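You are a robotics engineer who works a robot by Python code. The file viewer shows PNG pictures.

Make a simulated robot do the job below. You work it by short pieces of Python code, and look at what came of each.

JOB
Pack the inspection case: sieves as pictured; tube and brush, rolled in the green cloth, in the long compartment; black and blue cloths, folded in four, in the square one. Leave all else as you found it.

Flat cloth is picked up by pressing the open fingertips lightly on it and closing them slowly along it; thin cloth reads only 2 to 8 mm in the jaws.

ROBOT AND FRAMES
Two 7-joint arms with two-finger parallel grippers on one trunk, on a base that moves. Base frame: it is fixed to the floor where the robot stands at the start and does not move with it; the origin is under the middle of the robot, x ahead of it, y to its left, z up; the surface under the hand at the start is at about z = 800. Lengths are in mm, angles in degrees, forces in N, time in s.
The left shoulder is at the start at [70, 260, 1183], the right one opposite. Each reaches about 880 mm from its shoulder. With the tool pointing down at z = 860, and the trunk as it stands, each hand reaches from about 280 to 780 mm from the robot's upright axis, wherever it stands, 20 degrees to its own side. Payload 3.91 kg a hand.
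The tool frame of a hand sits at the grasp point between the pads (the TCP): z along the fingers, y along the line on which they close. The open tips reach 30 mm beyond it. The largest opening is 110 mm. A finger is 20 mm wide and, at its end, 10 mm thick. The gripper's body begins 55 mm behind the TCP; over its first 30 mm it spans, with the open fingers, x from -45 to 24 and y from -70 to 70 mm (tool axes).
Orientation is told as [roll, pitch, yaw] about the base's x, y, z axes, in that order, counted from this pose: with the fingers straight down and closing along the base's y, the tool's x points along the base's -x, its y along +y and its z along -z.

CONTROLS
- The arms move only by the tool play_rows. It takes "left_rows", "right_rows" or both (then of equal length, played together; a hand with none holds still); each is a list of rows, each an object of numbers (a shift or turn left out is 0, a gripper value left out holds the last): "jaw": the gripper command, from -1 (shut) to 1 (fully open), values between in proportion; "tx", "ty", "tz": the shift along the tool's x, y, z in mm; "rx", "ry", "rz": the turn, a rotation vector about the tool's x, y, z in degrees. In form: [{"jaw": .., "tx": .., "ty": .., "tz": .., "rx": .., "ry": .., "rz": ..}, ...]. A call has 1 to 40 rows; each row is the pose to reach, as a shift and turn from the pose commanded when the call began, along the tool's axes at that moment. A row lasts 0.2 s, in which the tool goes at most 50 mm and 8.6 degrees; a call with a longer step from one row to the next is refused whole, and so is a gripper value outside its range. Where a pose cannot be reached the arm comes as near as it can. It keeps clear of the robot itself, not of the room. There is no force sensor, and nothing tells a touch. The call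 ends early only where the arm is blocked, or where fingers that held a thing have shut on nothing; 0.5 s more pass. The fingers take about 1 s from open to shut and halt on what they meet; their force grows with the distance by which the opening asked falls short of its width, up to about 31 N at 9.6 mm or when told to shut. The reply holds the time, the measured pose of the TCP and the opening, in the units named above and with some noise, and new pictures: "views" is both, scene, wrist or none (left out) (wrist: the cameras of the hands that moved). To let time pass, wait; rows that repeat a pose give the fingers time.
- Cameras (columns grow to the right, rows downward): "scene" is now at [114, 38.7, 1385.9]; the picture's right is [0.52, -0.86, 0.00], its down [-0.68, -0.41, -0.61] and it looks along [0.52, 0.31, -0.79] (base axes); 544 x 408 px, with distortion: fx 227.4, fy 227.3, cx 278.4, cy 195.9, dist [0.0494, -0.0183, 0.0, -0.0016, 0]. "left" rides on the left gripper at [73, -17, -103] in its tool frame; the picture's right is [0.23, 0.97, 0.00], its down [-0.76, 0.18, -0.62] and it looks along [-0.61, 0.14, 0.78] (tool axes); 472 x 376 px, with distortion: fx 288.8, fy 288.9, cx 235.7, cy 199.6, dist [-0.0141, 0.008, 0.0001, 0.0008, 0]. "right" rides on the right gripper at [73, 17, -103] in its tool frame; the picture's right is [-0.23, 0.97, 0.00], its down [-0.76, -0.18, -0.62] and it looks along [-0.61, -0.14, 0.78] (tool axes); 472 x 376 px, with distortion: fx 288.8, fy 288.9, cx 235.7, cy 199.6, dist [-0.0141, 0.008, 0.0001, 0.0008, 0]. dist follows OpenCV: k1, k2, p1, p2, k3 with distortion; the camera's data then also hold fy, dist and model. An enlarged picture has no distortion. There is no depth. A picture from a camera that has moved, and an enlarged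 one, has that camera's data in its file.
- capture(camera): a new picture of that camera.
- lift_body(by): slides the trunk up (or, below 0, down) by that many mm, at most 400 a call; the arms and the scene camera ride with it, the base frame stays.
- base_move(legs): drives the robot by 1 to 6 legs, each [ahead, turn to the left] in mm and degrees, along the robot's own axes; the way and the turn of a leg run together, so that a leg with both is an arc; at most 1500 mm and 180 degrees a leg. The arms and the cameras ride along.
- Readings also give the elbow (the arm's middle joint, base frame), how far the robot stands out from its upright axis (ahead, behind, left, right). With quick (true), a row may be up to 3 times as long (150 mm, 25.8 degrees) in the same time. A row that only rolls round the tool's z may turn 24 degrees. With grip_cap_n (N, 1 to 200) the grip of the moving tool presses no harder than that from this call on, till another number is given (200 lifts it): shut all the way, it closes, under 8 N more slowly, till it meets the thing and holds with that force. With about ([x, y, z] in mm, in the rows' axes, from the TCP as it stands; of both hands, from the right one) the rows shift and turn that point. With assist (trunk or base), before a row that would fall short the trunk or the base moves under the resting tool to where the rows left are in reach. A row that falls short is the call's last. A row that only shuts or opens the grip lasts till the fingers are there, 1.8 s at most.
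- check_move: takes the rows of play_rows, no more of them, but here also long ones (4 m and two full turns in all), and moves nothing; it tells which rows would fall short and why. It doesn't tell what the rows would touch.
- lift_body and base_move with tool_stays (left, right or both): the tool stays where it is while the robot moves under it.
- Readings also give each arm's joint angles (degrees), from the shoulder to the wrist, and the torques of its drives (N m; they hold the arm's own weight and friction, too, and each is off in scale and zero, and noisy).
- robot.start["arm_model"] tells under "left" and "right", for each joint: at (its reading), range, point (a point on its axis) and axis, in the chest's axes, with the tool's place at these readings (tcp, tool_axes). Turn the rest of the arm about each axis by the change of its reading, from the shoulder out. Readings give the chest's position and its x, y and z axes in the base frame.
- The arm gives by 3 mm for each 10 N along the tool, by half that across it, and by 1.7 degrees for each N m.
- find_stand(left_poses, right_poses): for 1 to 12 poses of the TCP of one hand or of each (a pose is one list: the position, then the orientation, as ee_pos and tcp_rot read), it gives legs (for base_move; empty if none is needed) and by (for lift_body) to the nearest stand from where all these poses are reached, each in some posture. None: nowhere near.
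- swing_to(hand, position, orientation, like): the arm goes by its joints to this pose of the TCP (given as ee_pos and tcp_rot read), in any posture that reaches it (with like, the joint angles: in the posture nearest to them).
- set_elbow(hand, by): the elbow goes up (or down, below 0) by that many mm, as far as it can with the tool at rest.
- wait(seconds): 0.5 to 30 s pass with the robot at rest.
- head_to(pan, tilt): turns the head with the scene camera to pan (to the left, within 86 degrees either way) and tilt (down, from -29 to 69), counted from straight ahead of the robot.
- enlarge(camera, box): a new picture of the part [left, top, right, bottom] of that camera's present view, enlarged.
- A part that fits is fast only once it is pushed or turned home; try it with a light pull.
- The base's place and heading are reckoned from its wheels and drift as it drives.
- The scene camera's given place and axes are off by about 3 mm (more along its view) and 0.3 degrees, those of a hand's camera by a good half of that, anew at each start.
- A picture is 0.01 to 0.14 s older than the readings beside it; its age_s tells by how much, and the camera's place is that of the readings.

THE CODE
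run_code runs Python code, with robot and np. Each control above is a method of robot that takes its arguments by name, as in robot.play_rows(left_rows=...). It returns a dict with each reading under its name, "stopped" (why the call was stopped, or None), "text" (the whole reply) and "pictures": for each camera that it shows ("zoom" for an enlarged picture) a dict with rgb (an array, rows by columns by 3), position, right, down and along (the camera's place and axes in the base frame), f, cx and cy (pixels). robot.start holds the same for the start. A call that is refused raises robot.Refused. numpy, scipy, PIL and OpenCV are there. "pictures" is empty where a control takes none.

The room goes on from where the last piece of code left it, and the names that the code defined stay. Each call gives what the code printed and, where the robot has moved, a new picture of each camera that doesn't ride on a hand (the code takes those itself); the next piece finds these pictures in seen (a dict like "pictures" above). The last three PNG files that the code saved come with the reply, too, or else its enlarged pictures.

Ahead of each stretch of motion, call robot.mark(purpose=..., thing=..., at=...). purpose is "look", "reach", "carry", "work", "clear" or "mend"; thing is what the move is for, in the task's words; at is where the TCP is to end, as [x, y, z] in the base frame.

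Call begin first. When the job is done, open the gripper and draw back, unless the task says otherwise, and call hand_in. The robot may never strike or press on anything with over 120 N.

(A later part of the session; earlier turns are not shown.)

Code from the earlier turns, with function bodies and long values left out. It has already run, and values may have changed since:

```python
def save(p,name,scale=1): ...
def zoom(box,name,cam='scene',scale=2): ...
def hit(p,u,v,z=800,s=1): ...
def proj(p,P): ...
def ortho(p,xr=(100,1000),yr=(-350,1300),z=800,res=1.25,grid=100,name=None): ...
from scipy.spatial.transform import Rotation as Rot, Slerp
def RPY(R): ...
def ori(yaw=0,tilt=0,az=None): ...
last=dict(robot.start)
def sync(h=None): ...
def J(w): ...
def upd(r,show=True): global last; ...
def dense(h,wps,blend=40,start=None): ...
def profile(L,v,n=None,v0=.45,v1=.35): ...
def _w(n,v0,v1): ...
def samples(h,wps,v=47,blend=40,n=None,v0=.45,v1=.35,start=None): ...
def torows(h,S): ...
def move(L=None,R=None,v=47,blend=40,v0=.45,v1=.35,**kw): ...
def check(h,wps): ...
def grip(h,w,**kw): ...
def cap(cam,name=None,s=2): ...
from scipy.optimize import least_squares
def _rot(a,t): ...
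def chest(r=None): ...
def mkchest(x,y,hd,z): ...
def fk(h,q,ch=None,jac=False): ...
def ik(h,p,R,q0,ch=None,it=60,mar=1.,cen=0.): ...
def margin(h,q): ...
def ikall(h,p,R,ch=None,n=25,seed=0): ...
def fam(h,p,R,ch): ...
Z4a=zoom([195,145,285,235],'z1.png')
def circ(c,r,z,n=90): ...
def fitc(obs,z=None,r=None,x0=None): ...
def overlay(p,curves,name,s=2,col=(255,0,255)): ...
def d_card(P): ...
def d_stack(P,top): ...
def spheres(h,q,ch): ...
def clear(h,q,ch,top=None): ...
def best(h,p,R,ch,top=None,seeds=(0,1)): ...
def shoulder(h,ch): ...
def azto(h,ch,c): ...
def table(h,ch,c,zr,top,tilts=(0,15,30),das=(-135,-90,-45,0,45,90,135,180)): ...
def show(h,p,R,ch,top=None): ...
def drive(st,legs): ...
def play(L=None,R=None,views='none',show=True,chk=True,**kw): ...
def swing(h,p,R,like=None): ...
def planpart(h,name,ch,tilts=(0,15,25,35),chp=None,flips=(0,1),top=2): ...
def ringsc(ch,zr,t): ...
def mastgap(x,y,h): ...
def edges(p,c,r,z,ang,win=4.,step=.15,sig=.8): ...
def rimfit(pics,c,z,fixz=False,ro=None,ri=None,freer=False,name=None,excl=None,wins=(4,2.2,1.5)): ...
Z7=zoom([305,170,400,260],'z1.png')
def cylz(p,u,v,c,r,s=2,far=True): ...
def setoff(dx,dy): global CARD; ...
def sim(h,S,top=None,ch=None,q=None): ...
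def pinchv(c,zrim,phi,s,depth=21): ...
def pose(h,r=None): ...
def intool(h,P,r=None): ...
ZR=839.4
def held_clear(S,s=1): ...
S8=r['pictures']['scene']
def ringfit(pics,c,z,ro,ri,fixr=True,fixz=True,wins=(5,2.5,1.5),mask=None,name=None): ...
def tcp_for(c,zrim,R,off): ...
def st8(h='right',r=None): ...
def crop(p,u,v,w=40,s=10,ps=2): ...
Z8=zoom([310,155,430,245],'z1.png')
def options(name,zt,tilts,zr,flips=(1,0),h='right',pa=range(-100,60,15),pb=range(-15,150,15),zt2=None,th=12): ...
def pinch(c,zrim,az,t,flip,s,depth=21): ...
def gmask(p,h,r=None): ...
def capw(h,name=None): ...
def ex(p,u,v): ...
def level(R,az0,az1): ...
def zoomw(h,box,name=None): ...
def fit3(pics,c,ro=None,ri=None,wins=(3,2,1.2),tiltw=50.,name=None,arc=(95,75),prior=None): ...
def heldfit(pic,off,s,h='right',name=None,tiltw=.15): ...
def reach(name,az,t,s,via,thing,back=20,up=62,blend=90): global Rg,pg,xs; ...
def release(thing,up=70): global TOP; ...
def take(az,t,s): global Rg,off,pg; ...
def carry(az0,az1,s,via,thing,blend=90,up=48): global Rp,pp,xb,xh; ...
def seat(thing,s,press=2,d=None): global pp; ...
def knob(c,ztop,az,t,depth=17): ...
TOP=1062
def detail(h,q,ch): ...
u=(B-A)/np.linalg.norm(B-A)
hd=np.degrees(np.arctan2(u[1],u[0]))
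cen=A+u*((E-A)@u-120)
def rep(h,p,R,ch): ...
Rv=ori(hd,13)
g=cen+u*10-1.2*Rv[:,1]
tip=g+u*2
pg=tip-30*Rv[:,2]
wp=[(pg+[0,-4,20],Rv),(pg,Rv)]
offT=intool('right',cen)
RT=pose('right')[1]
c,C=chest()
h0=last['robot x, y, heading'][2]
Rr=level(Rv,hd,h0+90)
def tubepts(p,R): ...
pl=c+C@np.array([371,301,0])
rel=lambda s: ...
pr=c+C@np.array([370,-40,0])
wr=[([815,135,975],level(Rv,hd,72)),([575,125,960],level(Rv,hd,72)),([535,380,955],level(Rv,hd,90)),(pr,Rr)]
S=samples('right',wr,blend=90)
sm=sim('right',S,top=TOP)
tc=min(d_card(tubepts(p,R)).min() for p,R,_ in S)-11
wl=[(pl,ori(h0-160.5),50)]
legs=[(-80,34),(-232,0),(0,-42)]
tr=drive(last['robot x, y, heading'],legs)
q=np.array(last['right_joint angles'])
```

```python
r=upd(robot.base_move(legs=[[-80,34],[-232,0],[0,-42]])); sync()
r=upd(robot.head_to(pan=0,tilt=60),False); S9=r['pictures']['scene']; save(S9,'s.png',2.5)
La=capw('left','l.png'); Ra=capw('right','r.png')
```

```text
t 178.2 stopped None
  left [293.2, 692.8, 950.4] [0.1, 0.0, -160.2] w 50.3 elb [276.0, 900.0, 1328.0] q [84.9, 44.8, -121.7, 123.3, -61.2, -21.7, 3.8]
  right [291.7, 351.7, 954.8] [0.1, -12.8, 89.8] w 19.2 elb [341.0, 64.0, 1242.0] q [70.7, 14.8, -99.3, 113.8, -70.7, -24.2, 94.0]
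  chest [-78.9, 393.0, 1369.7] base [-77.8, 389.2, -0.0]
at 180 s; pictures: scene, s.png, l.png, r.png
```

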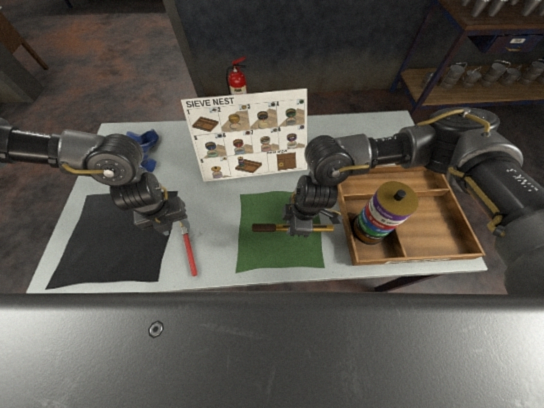

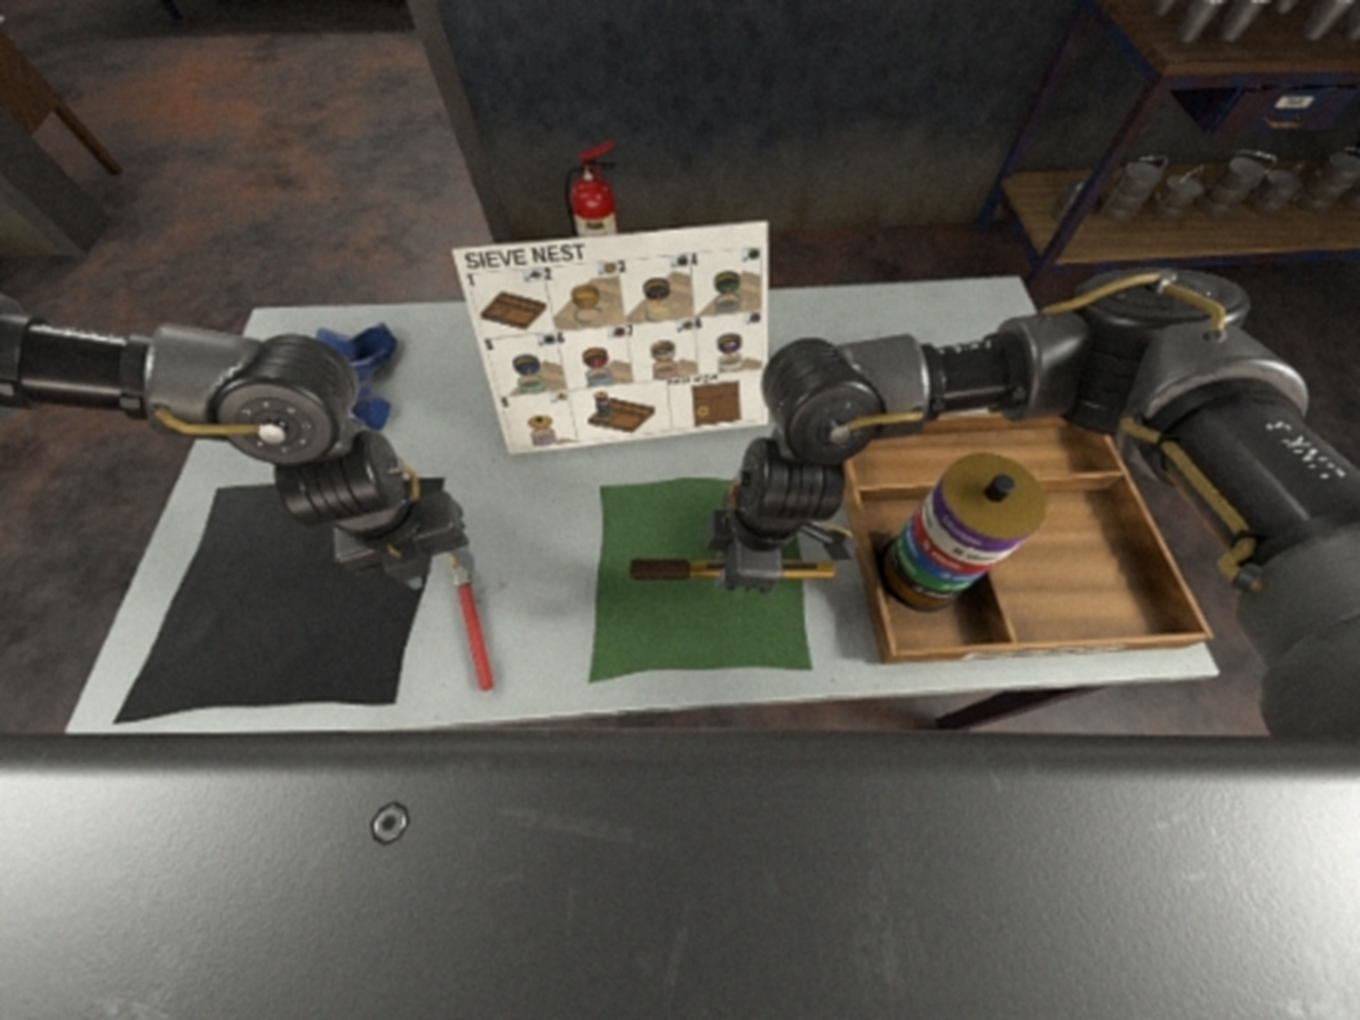

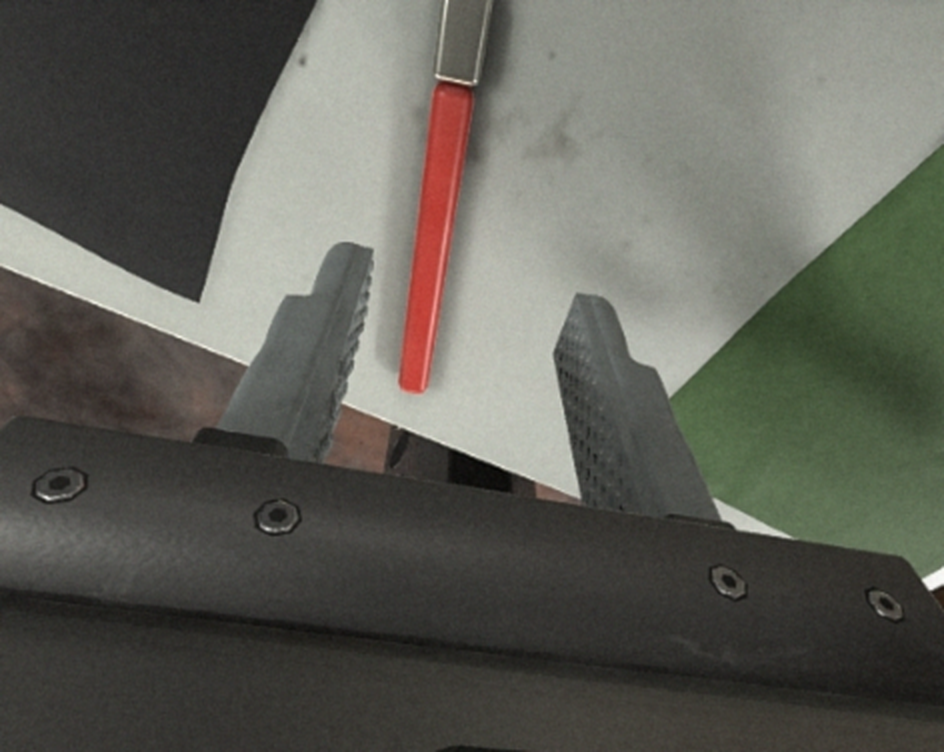

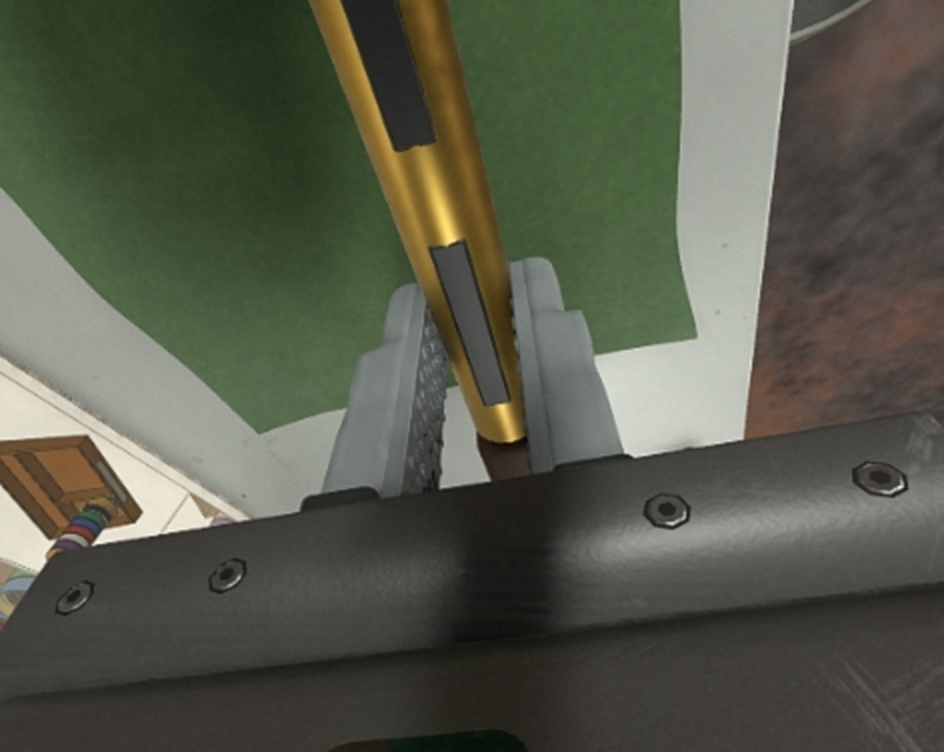

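```python
Z9=zoom([335,160,495,275],'z1.png')
print('wrist: green FL',hit(Ra,260,434,801,2),'NL',hit(Ra,697,338,801,2))
print('scene: FL',hit(S9,600,486,801,2.5),'NL',hit(S9,590,682,801,2.5),'NR',hit(S9,812,669,801,2.5),'card BL',hit(S9,509,454,800,2.5))
print('black NR wrist',hit(La,200,302,801,2),'scene',hit(S9,395,703,801,2.5))
for z in (806,812): print('brush',hit(La,413,392,z,2),hit(La,455,84,z,2),'w',np.linalg.norm(hit(La,433,90,z,2)-hit(La,473,92,z,2)),'scene end',hit(S9,487,690,z,2.5))
print('case',[hit(S9,u,v,850,2.5)[:2] for u,v in ((884,661),(1213,637),(859,489),(1122,476),(1012,643))])
ortho(S9,xr=(100,750),yr=(-320,1200),res=1.1,name='o.png')
```

```text
wrist: green FL [475.9 544.  801. ] NL [184.9 530.6 801. ]
scene: FL [485.  542.3 801. ] NL [192.1 529.6 801. ] NR [208.1 241.8 801. ] card BL [544.9 692.2 800. ]
black NR wrist [165.1 768.8 801. ] scene [169.2 770.3 801. ]
brush [176.9 654.3 806. ] [315.9 714.3 806. ] w 15.412593106710103 scene end [182.5 657.5 806. ]
brush [181.3 656.2 812. ] [316.9 714.7 812. ] w 15.038803459821471 scene end [181.3 655.4 812. ]
case [array([207.2, 162.3]), array([ 240.1, -245.5]), array([451.2, 157.4]), array([ 472.8, -221.9]), array([230.4,   1. ])]
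at 180 s; pictures: z1.png, o.png
```

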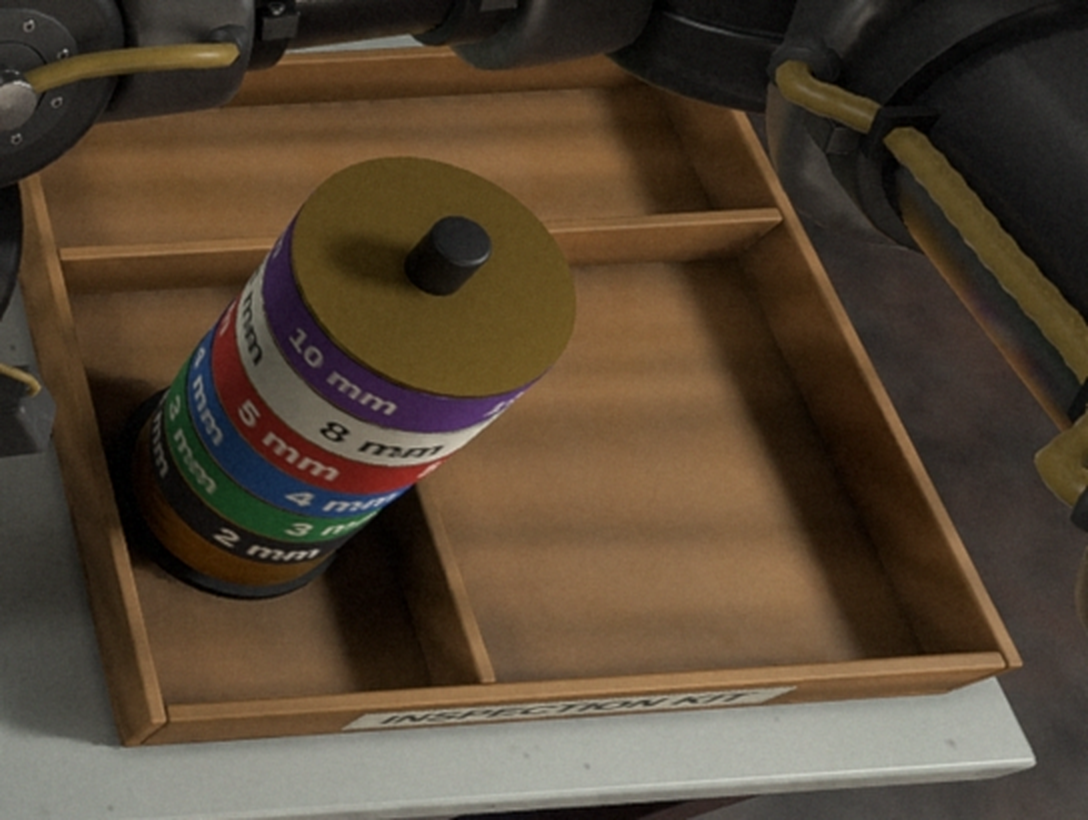

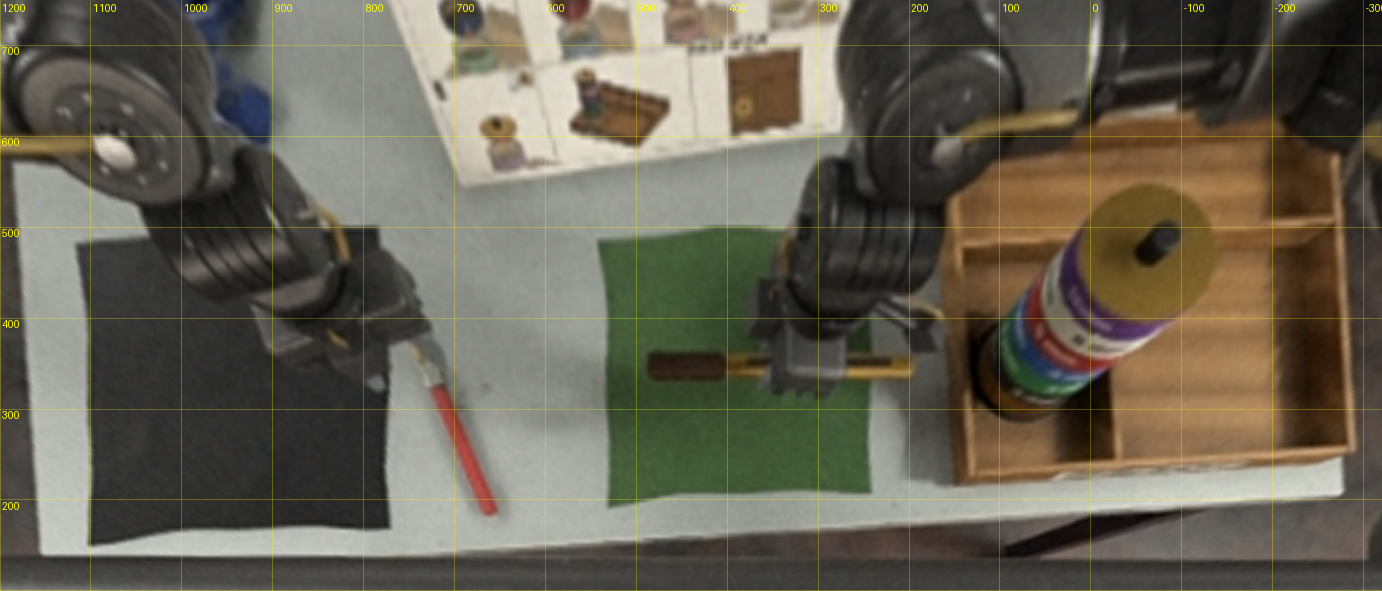

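```python
def px(u,v,s): return np.array([(u+.5)/s-.5,(v+.5)/s-.5])
CAL=[(S9,px(600,486,2.5),[475.9,544,801]),(S9,px(590,682,2.5),[184.9,530.6,801]),(S9,px(395,703,2.5),[165.1,768.8,801]),(S9,px(487,690,2.5),[180,655.6,810]),
 (Z4a,px(312,613,2),[496.2,776.1,801]),(Z4a,px(487,650,2),[541,684.8,801]),(Z7,px(456,797,2),[496.8,784.8,801])]
for pic,a,b in ((Z8,(805.3,-155.5),(808.6,-152.6)),(Z8,(681.6,-132.1),(680.4,-128.6)),(Z8,(672.4,164.2),(668.7,167.2)),(Z8,(817.7,189.1),(813.7,192.5))): CAL.append((pic,proj(pic,[*a,ZR])[0],[*b,ZR]))
for c0 in ((586.5,812.6),(417.6,600.3)):
    x,info=rimfit([S8],c0,ZR,fixz=True,wins=(10,6,4)); print(x,info); CAL.append((S8,proj(S8,x[:3])[0],[*c0,ZR]))
def adj(p,x):
    M=np.array([p['right'],p['down'],p['along']]).T; M2=M@Rot.from_rotvec(np.radians(x[3:6])).as_matrix(); q=dict(p)
    q['position']=np.array(p['position'])+M@x[:3]; q['right'],q['down'],q['along']=M2.T; return q
def fcal(x): return np.r_[np.concatenate([(hit(adj(p,x),*uv,P[2])-P)[:2] for p,uv,P in CAL])/2,x[:3]/[3,3,5],x[3:]/.3]
sol=least_squares(fcal,np.zeros(6)); XC=sol.x; print(np.round(XC,2).tolist(),'before',np.abs(fcal(np.zeros(6))[:-6]*2).mean(),'after',np.abs(sol.fun[:-6]*2).mean()); print((sol.fun[:-6]*2).reshape(-1,2).T)
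def scene(name=None,s=2.5):
    p=adj(cap('scene'),XC)
    if name: save(p,name,s)
    return p
def zs(box,name=None):
    p=adj(robot.enlarge(camera='scene',box=[int(b) for b in box])['pictures']['zoom'],XC)
    if name: save(p,name,2)
    return p
def zsw(xr,yr,name=None,z=(800,860)):
    p=cap('scene'); uv=proj(p,[[x,y,zz] for x in xr for y in yr for zz in z]); b=[max(0,uv[:,0].min()),max(0,uv[:,1].min()),min(544,uv[:,0].max()),min(408,uv[:,1].max())]
    return zs(b,name)
S9c=adj(S9,XC); Z9c=adj(Z9,XC)
print('green',[hit(S9c,u,v,801,2.5)[:2] for u,v in ((600,486),(590,682),(812,669))],'card',hit(S9c,509,454,800,2.5))
print('lid',fitc([(Z9c,2,[(291,240),(320,185),(400,156),(490,180),(560,245),(577,305),(555,365),(470,393),(380,368),(310,305)])],z=1036.3))
print('case',[hit(Z9c,u,v,849,2)[:2] for u,v in ((123,746),(1022,667),(62,252),(778,211),(487,682))])
```

```text
[589.4 808.  839.4  52.1  48.4] inliers 48/104 med 0.56
[420.1 596.  839.4  52.1  48.4] inliers 40/107 med 0.76
[-3.59, 1.01, -0.11, -0.19, 0.11, -0.29] before 3.7009943442611823 after 1.51577786991674
[[ 3.6  2.9 -1.1 -3.   0.4 -2.2 -0.7 -4.9 -0.1  1.1  0.6 -2.1 -1. ]
 [-0.2 -0.3  1.2  0.8  1.   1.8  2.5  0.4 -1.  -0.1  0.3 -3.5 -2.8]]
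green [array([479.5, 543.8]), array([187.8, 530.3]), array([205.1, 242.8])] card [538.1 693.1 800. ]
lid (array([ 335.4,   80. , 1036.3,   52.2]), 0.53)
case [array([200., 166.]), array([ 236.8, -246.3]), array([451., 158.]), array([ 478.2, -223.2]), array([228.9,  -2.1])]
at 180 s; pictures: none, as the robot has not moved
```

```python
setoff(-7,0); RING=np.array([335.4,80.]); HC=93.4
ea=np.array([np.cos(np.radians(HC)),np.sin(np.radians(HC)),0]); en=np.array([ea[1],-ea[0],0])   # along the roll, and away from the robot
Rp=level(Rv,hd,HC); ct=np.array([373,393,812.5]); o=offT.copy(); o[1]=0; pp=ct-Rp@o; print(pp)
Rb_=ori(23.3-180); pb=np.array([282,699.5,832.5])
wr=[(pp+[-8,-3,45],Rp),(pp,Rp)]; wl=[(pb+[0,0,45],Rb_,40),(pb,Rb_)]
print(sim('right',samples('right',wr),top=TOP),sim('left',samples('left',wl)))
robot.mark(purpose='carry',thing='tube',at=list(map(float,pp)))
move(L=wl,R=wr,v=35,v1=.2); st8('right'); st8('left')
Ra=capw('right','r.png'); La=capw('left','l.png')
```

```text
[372.7 398.  834.2]
{'card': 165, 'stack': 55, 'stackH': 102, 'low': 33, 'chest': 181, 'margin': 15, 'err': np.float64(0.0), 'q': [62, 5, -103, 74, -55, -17, 60]} {'card': 212, 'low': 37, 'chest': 203, 'margin': 23, 'err': np.float64(0.0), 'q': [69, 42, -123, 107, -47, -28, -8]}
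t 182.4 stopped None
  left [281.8, 698.5, 832.5] [0.0, -0.2, -156.7] w 40.3 elb [264.0, 886.0, 1246.0] q [68.7, 42.0, -123.2, 106.6, -46.9, -27.4, -8.0]
  right [372.0, 397.3, 834.5] [0.2, -13.0, 93.3] w 19.2 elb [321.0, 128.0, 1184.0] q [61.6, 5.1, -102.8, 74.4, -55.1, -16.9, 60.2]
  chest [-78.9, 392.3, 1370.5] base [-77.7, 389.2, -0.0]
  cmd [372.7 398.  834.2] meas-cmd [-0.7 -0.7  0.3] rot err [-0.   0.2 -0.1] w 19.2 tq [22.9, -4.21, 5.24, -0.62, 0.26, 0.18, -0.09]
  cmd [282.  699.5 832.5] meas-cmd [-0.2 -1.   0. ] rot err [-0.1  0.2  0. ] w 40.3 tq [12.37, 1.99, 3.9, 2.12, -0.12, -0.21, 0.11]
at 182 s; pictures: scene, r.png, l.png
```

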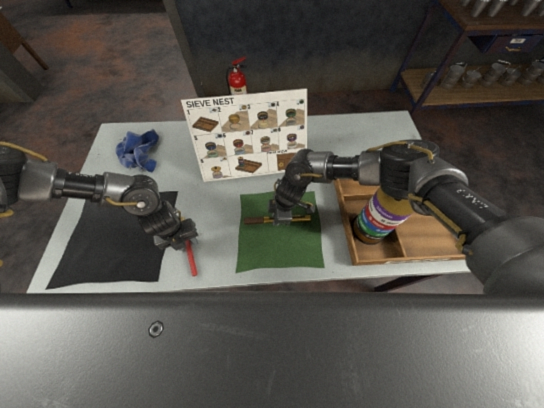

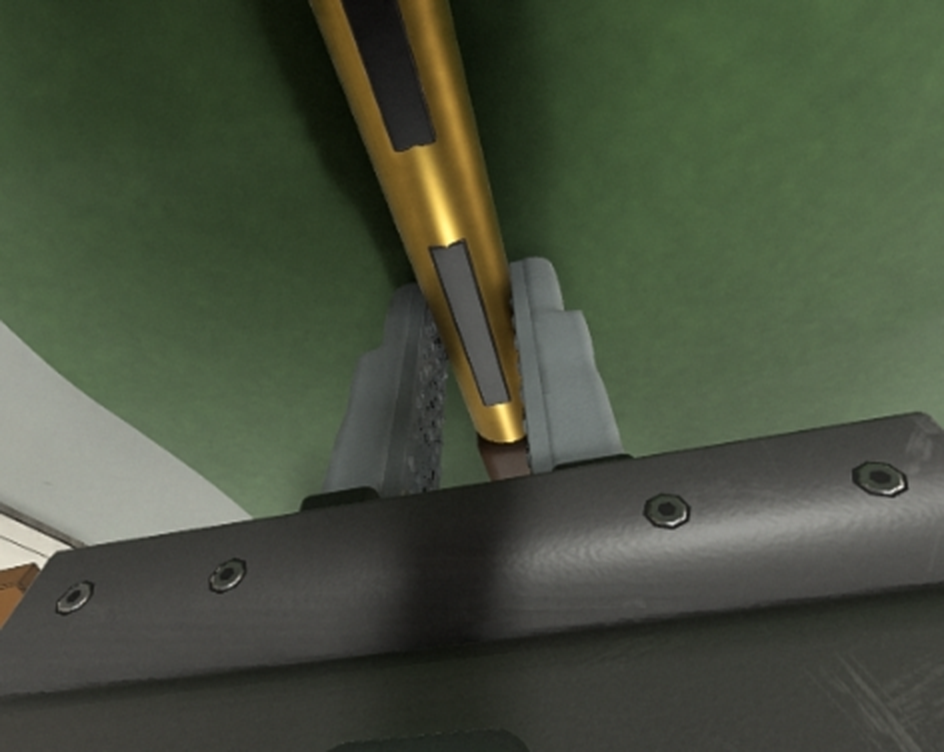

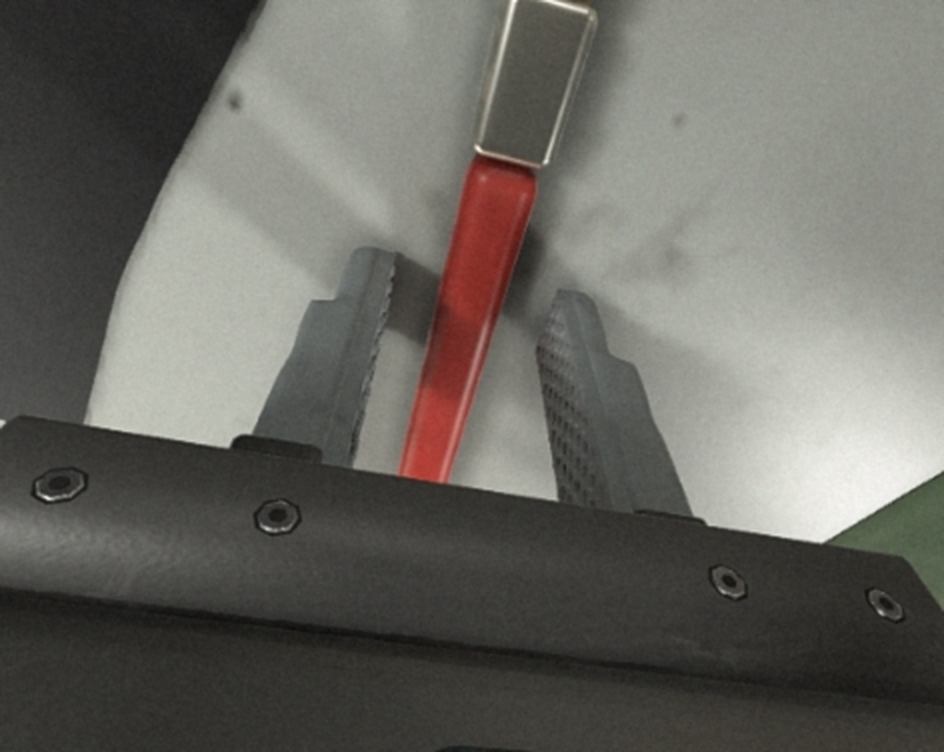

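```python
def selfmotion(h,p,R,q,ch,vals):
    out=[]; q=np.array(q,float)
    for v in vals:
        qq=q.copy()
        for k in range(80):
            _,_,_,Jm=fk(h,qq,ch,True); n=np.linalg.svd(Jm)[2][-1]
            if abs(qq[2]-v)<.5: break
            st=np.clip((v-qq[2])/n[2],-2,2); qq,e=ik(h,p,R,qq+st*n,ch,it=10)
        out.append((np.round(qq).astype(int).tolist(),np.round(fk(h,qq,ch)[2][3]).astype(int).tolist(),round(clear(h,qq,ch,TOP)['stack'])))
    return out
for o in selfmotion('right',*pose('right'),last['right_joint angles'],chest(),(-90,-115,-125,-135)): print(o)
for o in selfmotion('right',np.array([478,305,830.]),ori(HC),ik('right',np.array([478,305,830.]),ori(HC),last['right_joint angles'])[0],chest(),(-103,-115,-125,-135)): print(' far',o)
for o in selfmotion('right',np.array([220,295,830.]),ori(HC),ik('right',np.array([220,295,830.]),ori(HC),last['right_joint angles'])[0],chest(),(-103,-115,-125,-135)): print(' near',o)
```

```text
([55, 6, -90, 72, -62, -24, 53], [302, 122, 1154], 29)
([67, 3, -115, 76, -47, -11, 67], [336, 139, 1213], 80)
([72, 0, -125, 77, -40, -7, 74], [346, 155, 1238], 99)
([77, -3, -135, 79, -32, -3, 81], [352, 175, 1262], 118)
 far ([65, 0, -103, 45, -63, -9, 42], [331, 159, 1204], 79)
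 far ([69, -1, -115, 48, -58, -1, 50], [338, 164, 1221], 93)
 far ([72, -2, -125, 51, -52, 5, 57], [344, 170, 1236], 104)
 far ([75, -4, -135, 54, -45, 11, 65], [348, 179, 1251], 114)
 near ([52, 14, -103, 105, -78, -41, 87], [282, 69, 1136], 9)
 near ([60, 11, -115, 106, -68, -37, 91], [310, 86, 1170], 33)
 near ([66, 7, -125, 107, -60, -34, 95], [329, 108, 1200], 54)
 near ([72, 2, -135, 108, -50, -31, 99], [343, 138, 1230], 79)
at 182 s; pictures: none, as the robot has not moved
```

```python
robot.mark(purpose='clear',thing='tube',at=list(map(float,pp)))
upd(robot.set_elbow(hand='right',by=75)); 
robot.mark(purpose='reach',thing='brush',at=list(map(float,pb)))
play(L=[(pb,Rb_,-1.)],R=[(pp,Rp,J(40))],show=False); st8('left'); st8('right')
La=capw('left','l.png')
```

```text
t 183.8 stopped None
  left [281.8, 698.4, 832.5] [0.0, -0.2, -156.7] w 40.3 elb [264.0, 886.0, 1246.0] q [68.9, 42.0, -123.2, 106.8, -47.1, -27.4, -7.9]
  right [372.4, 397.4, 834.3] [0.2, -13.0, 93.3] w 19.2 elb [351.0, 173.0, 1259.0] q [76.2, -2.8, -133.5, 78.7, -33.0, -3.7, 80.1]
  chest [-78.8, 392.4, 1369.3] base [-77.8, 389.2, -0.0]
  cmd [282.  699.5 832.5] meas-cmd [ 0.  -1.1 -0.1] rot err [-0.1  0.2  0. ] w 14.8 tq [12.85, 2.22, 3.52, 2.18, -0.04, -0.23, 0.1]
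  cmd [372.7 398.  834.2] meas-cmd [-0.2 -0.6 -0.1] rot err [-0.   0.2 -0.1] w 40.3 tq [22.73, -2.05, 3.88, -2.42, 0.33, 0.02, -0.1]
at 185 s; pictures: scene, l.png
```

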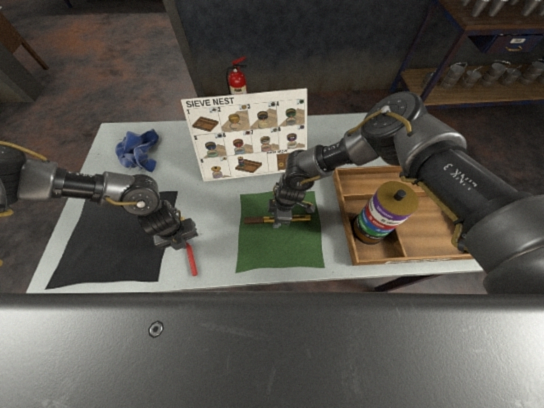

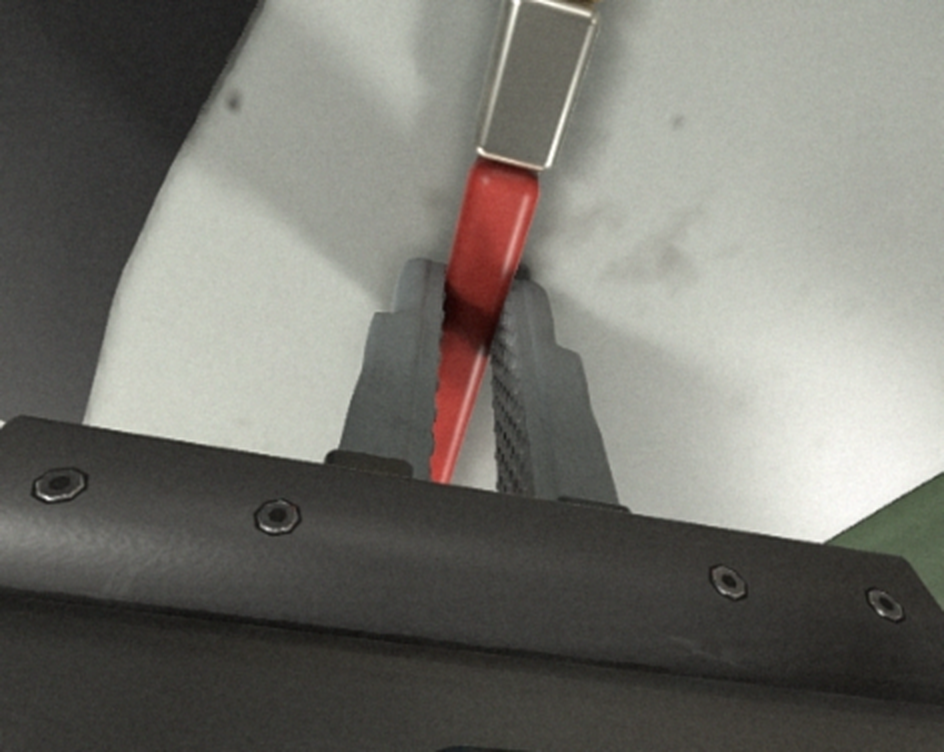

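```python
Rl=ori(HC-180); pbt=np.array([372.4,393,0])+en*22; pbt[2]=853
wl=[(pb+[5,-15,70],None),(pbt+[0,40,60],Rl),(pbt+[0,0,15],Rl)]
wr=[(pp+[0,-5,55],None),([465,235,925],ori(HC),36)]
print(sim('right',samples('right',wr,blend=60),top=TOP),sim('left',samples('left',wl,blend=60)))
robot.mark(purpose='carry',thing='brush',at=list(map(float,pbt)))
move(L=wl,R=wr,blend=60)
La=capw('left','l.png'); Ra=capw('right','r.png'); Za=zsw((180,520),(220,570),'z1.png')
```

```text
{'card': 148, 'stack': 101, 'stackH': 57, 'low': 53, 'chest': 247, 'margin': 8, 'err': np.float64(0.0), 'q': [92, 8, -139, 83, -42, 7, 73]} {'card': 162, 'low': 56, 'chest': 194, 'margin': 14, 'err': np.float64(0.0), 'q': [70, -3, -109, 69, -67, -13, 77]}
t 187.8 stopped None
  left [394.1, 393.5, 867.9] [-0.1, 0.2, -86.5] w 14.8 elb [339.9, 600.0, 1228.0] q [69.3, -3.4, -107.8, 68.8, -67.5, -13.5, 76.4]
  right [464.6, 234.6, 925.5] [0.1, 0.1, 93.4] w 37.4 elb [363.0, 73.0, 1330.0] q [86.7, 12.7, -125.7, 80.9, -53.6, 2.3, 66.4]
  chest [-78.8, 392.5, 1369.3] base [-77.7, 389.2, -0.0]
at 188 s; pictures: scene, l.png, r.png, z1.png
```

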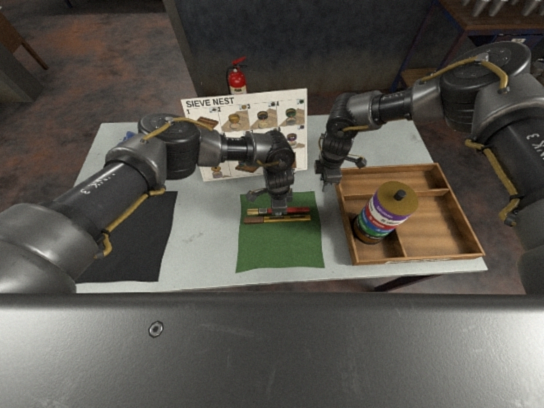

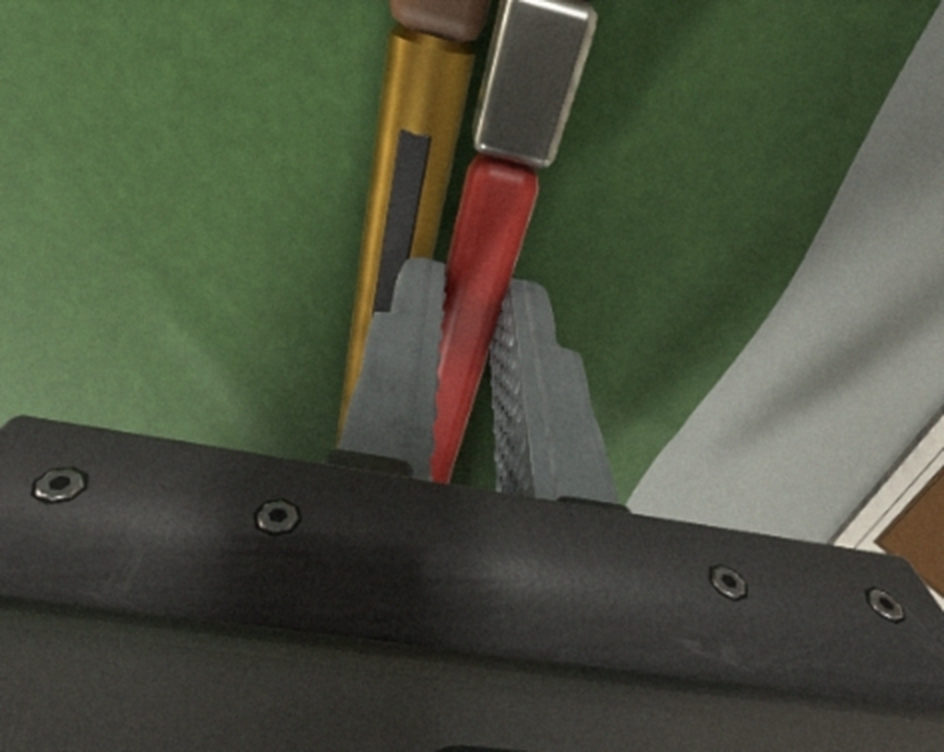

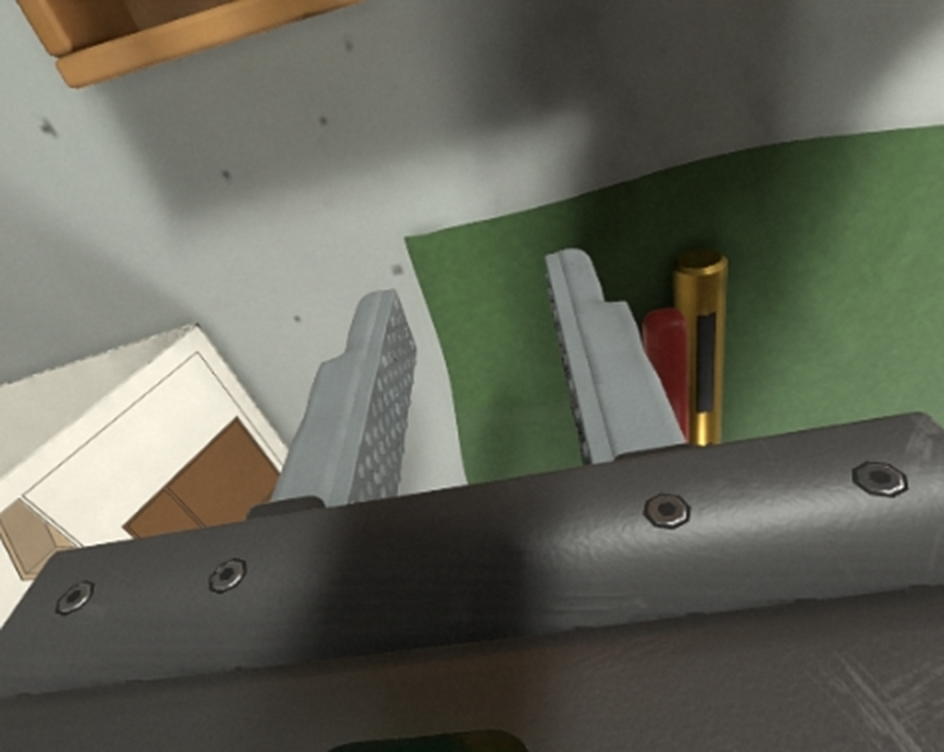

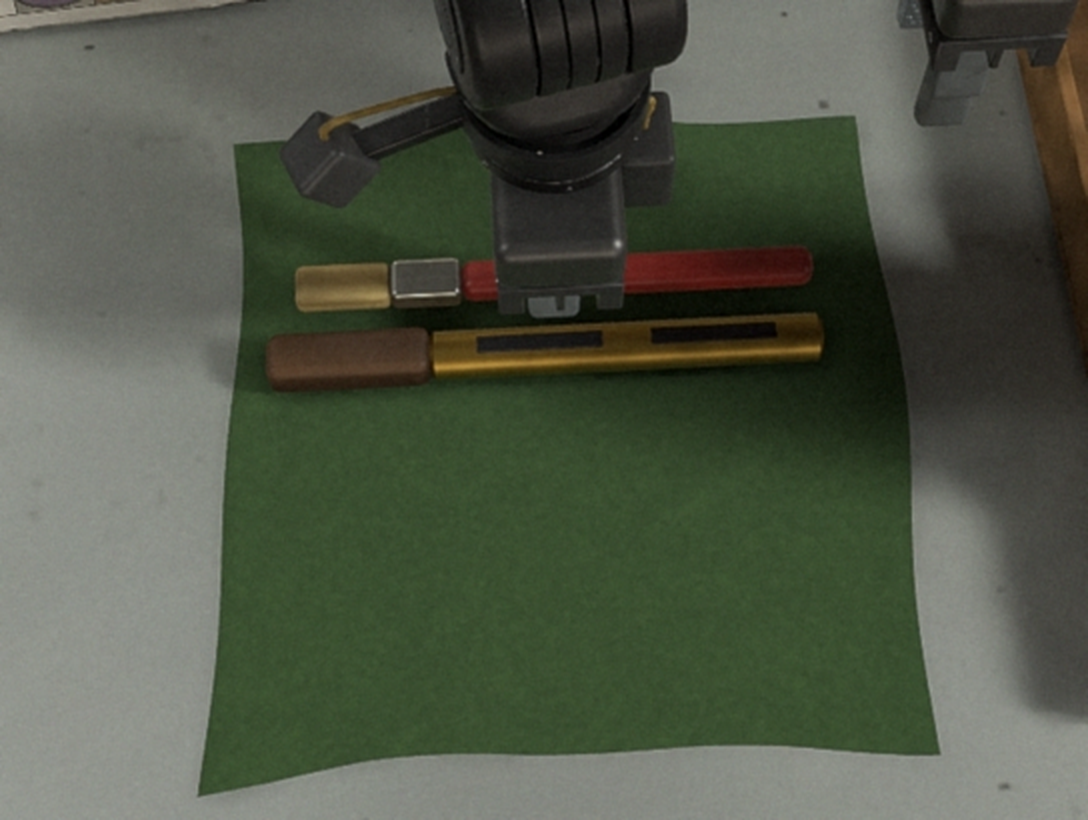

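```python
print('tube ends',hit(Za,266,358,814,2),hit(Za,824,335,812,2),'edges',hit(Za,235,365,801,2),hit(Za,900,335,801,2))
print('corners',[hit(Za,u,v,801,2)[:2] for u,v in ((234,144),(855,116),(198,796),(941,754))],'FR wrist',hit(Ra,405,237,801,2))
pbt2=pbt+[0,-1,0]; pbt2[2]=851.5
move(L=[(pbt2,Rl)],v=12,show=False); st8('left')
robot.mark(purpose='clear',thing='brush',at=[465,500,900])
grip('left',30,show=False)
move(L=[(pbt2+[0,5,35],None),([455,505,900],Rl,36)],blend=50,show=False)
La=capw('left','l.png'); Za=zsw((180,520),(220,570),'z1.png')
```

```text
tube ends [364.6 518.2 814. ] [377.6 277.1 812. ] edges [366.9 533.6 801. ] [382.8 241.8 801. ]
corners [array([478.4, 543.9]), array([495.3, 253.2]), array([185.3, 532.1]), array([202.5, 241.4])] FR wrist [494.6 251.5 801. ]
  cmd [394.4 393.3 851.5] meas-cmd [ 0.2 -1.2 -0.2] rot err [0.2 0.1 0. ] w 14.8 tq [17.35, -2.33, 4.85, 1.01, 0.0, -0.21, 0.12]
at 191 s; pictures: scene, l.png, z1.png
```

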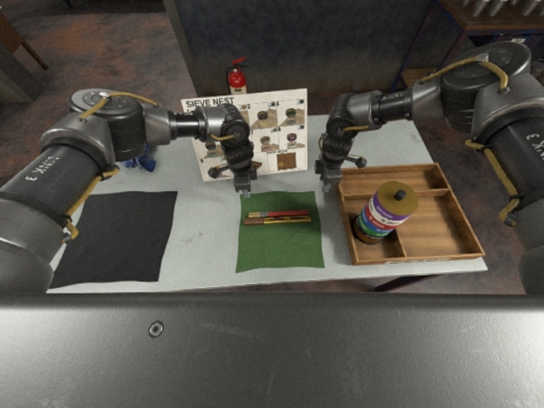

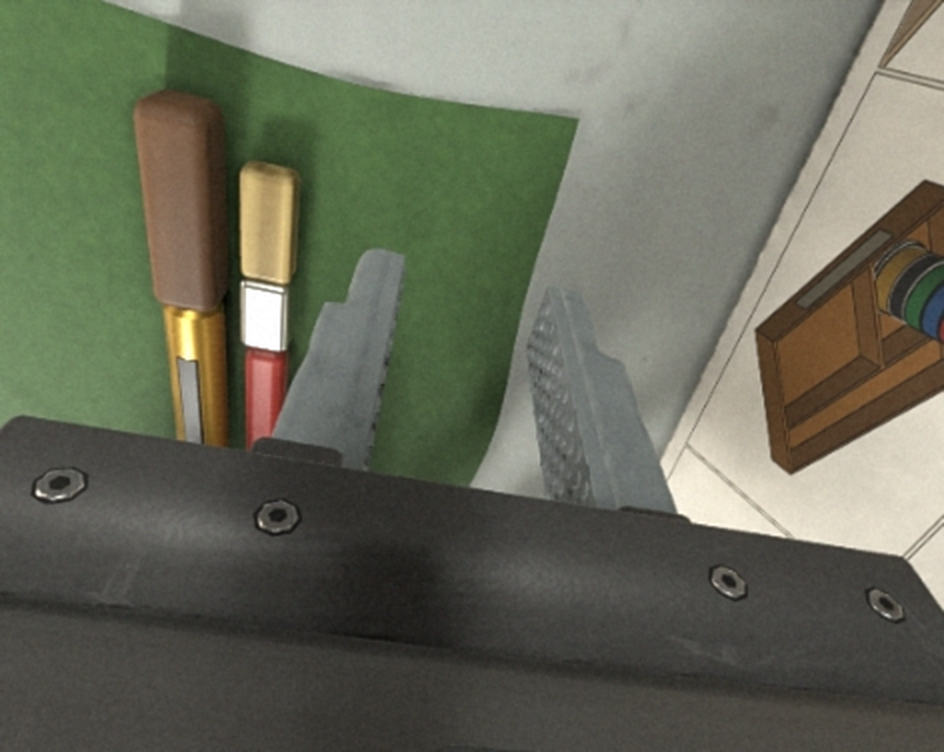

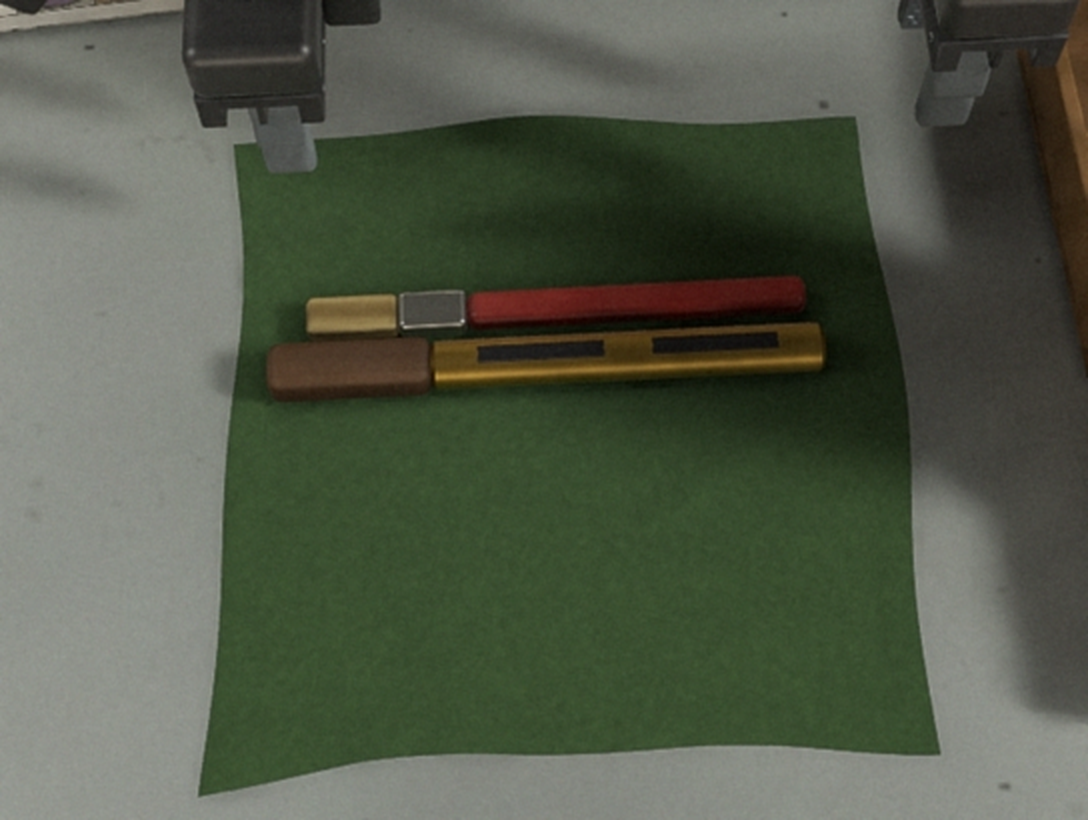

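```python
Za=zsw((180,520),(220,570))
print('tube',hit(Za,268,370,814,2),hit(Za,826,345,812,2),'brush',hit(Za,306,316,808,2),hit(Za,805,293,808,2))
O1=np.array([367.5,393,0])
def W(n,a,z,O=None): O=O1 if O is None else O; p=O+en*n+ea*a; p[2]=z; return p
def NA(P,O=None): O=O1 if O is None else O; d=np.array([P[0],P[1],0])-O; return np.array([d@en,d@ea])
AZ=HC-90
def hand(th): return ori(AZ+180,th,AZ)      # camera on the far side; th>0: wrist towards the robot
def at(n,a,z,th,side=-1):
    "TCP pose whose fingertip edge (side -1: near edge, +1: far edge, 0: middle) is at n,a,z"
    R=hand(th); tip=W(n,a,z)-side*10*R[:,0]; return tip-30*R[:,2],R
print('FR',NA([494.6,252]),'FL',NA([478,543.5]),NA([480,249.5]),NA([467,541]))
aR,aL=-112.5,117.
arc=[(88,822,8),(62,850,22),(25,858,36),(-5,842,46),(-13,823,50)]
for h,a,s in (('right',aR,-1),('left',aL,1)):
    wp=[(at(95,a+s*13,840,0)[0],hand(0)),at(95,a+s*13,800,0),at(95,a,800,0)]+[at(n,a,z,th) for n,z,th in arc]
    S=samples(h,wp,v=25,blend=15); print(h,sim(h,S,top=TOP),check(h,wp))
```

```text
tube [359. 517. 814.] [372.8 276.6 812. ] brush [387.3 503.3 808. ] [399.6 283.5 808. ]
FR [ 118.5 -148.3] FL [119.2 143.7] [ 103.8 -149.9] [108.1 141.8]
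right {'card': 76, 'stack': 50, 'stackH': 59, 'low': 3, 'chest': 91, 'margin': 2, 'err': np.float64(0.1), 'q': [63, -1, -137, 99, -78, -83, 34]} every row is in reach
left {'card': 55, 'stack': 274, 'stackH': 304, 'low': -1, 'chest': 91, 'margin': 2, 'err': np.float64(17.3), 'q': [65, -8, -145, 98, -82, -73, 52]} left hand would fall short: row 7, 8 (row 7: joint 3, 5 at its end (1 is at the shoulder); short by 7.0 mm and 2.0 degrees; another posture of the arm reaches the last pose; with assist the robot looks for a place from which the rows are in reach)
at 191 s; pictures: scene, 353_zoom.png
```

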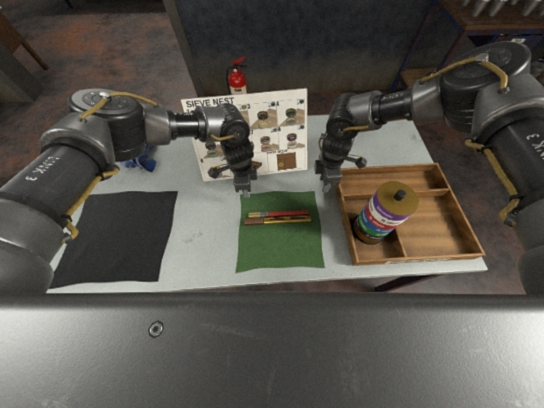

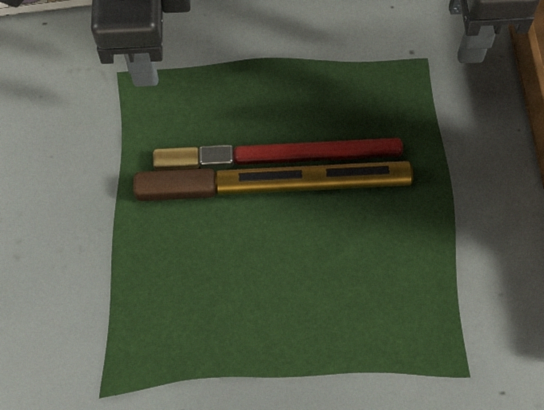

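```python
O1=np.array([365.8,393,0]); aR,aL=-112.,104.
for thf in (30,36,42):
    arc=[(89,822,.15*thf),(63,850,.45*thf),(26,858,.7*thf),(-4,842,.9*thf),(-13,823,thf)]
    for h,a,s in (('right',aR,-1),('left',aL,1)):
        wp=[(at(96.5,a+s*13,840,0)[0],hand(0)),at(96.5,a+s*13,800,0),at(96.5,a,800,0)]+[at(n,a,z,th) for n,z,th in arc]
        S=samples(h,wp,v=25,blend=15); print(thf,h,sim(h,S,top=TOP),check(h,wp))
```

```text
30 right {'card': 80, 'stack': 89, 'stackH': 60, 'low': 31, 'chest': 149, 'margin': 2, 'err': np.float64(0.2), 'q': [79, -1, -145, 105, -44, -53, 10]} every row is in reach
30 left {'card': 59, 'stack': 284, 'stackH': 291, 'low': 31, 'chest': 136, 'margin': 10, 'err': np.float64(0.2), 'q': [74, -1, -137, 104, -60, -55, 23]} every row is in reach
36 right {'card': 77, 'stack': 85, 'stackH': 60, 'low': 23, 'chest': 130, 'margin': 2, 'err': np.float64(0.1), 'q': [76, -2, -145, 105, -49, -62, 16]} every row is in reach
36 left {'card': 56, 'stack': 274, 'stackH': 291, 'low': 23, 'chest': 116, 'margin': 9, 'err': np.float64(0.1), 'q': [71, -3, -138, 103, -69, -61, 33]} every row is in reach
42 right {'card': 76, 'stack': 82, 'stackH': 60, 'low': 15, 'chest': 111, 'margin': 2, 'err': np.float64(0.1), 'q': [72, -3, -145, 104, -59, -70, 24]} every row is in reach
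42 left {'card': 57, 'stack': 264, 'stackH': 291, 'low': 15, 'chest': 98, 'margin': 2, 'err': np.float64(0.1), 'q': [67, -7, -139, 100, -82, -67, 47]} every row is in reach
at 191 s; pictures: scene
```

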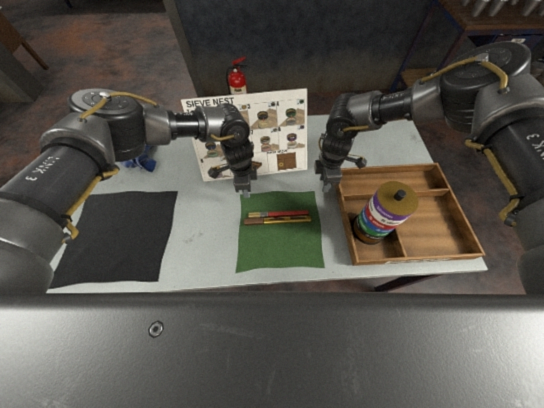

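```python
aR,aL=-112.5,104.5
robot.mark(purpose='reach',thing='green cloth',at=list(map(float,at(96.5,aR-13,800,0)[0])))
move(L=[(at(96.5,aL+13,828,0)[0],hand(0),28),(at(96.5,aL+13,803,0)[0],hand(0))],R=[(at(96.5,aR-13,828,0)[0],hand(0),28),(at(96.5,aR-13,803,0)[0],hand(0))],v=45,blend=20,v1=.25)
st8('left');st8('right'); print(clear('right',last['right_joint angles'],chest(),TOP))
La=capw('left','l.png'); Ra=capw('right','r.png')
```

```text
t 194.1 stopped None
  left [465.9, 515.4, 833.1] [0.2, -0.1, -176.7] w 28.9 elb [351.0, 657.0, 1250.0] q [74.3, 4.6, -126.5, 62.1, -49.5, 2.4, -23.1]
  right [480.0, 273.1, 833.3] [0.2, -0.3, -176.5] w 28.1 elb [350.0, 146.0, 1250.0] q [74.5, 1.5, -129.0, 56.5, -48.9, 6.7, -30.7]
  chest [-78.7, 392.3, 1369.8] base [-77.7, 389.2, -0.0]
  cmd [465.1 516.6 833. ] meas-cmd [ 0.8 -1.2  0.1] rot err [-0.2  0.1 -0.1] w 28.9 tq [18.72, -0.46, 3.89, -0.42, 0.02, -0.21, 0.12]
  cmd [479.6 274.  833. ] meas-cmd [ 0.4 -0.9  0.3] rot err [-0.2  0.3  0.1] w 28.1 tq [24.99, -2.63, 2.79, -4.01, -0.02, -0.09, -0.06]
{'card': np.float64(78.0567290848517), 'stack': np.float64(97.94399188380899), 'stackH': np.float64(108.64617559480303), 'low': np.float64(37.2686802449316), 'chest': np.float64(270.0645448080875)}
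at 194 s; pictures: scene, l.png, r.png
```

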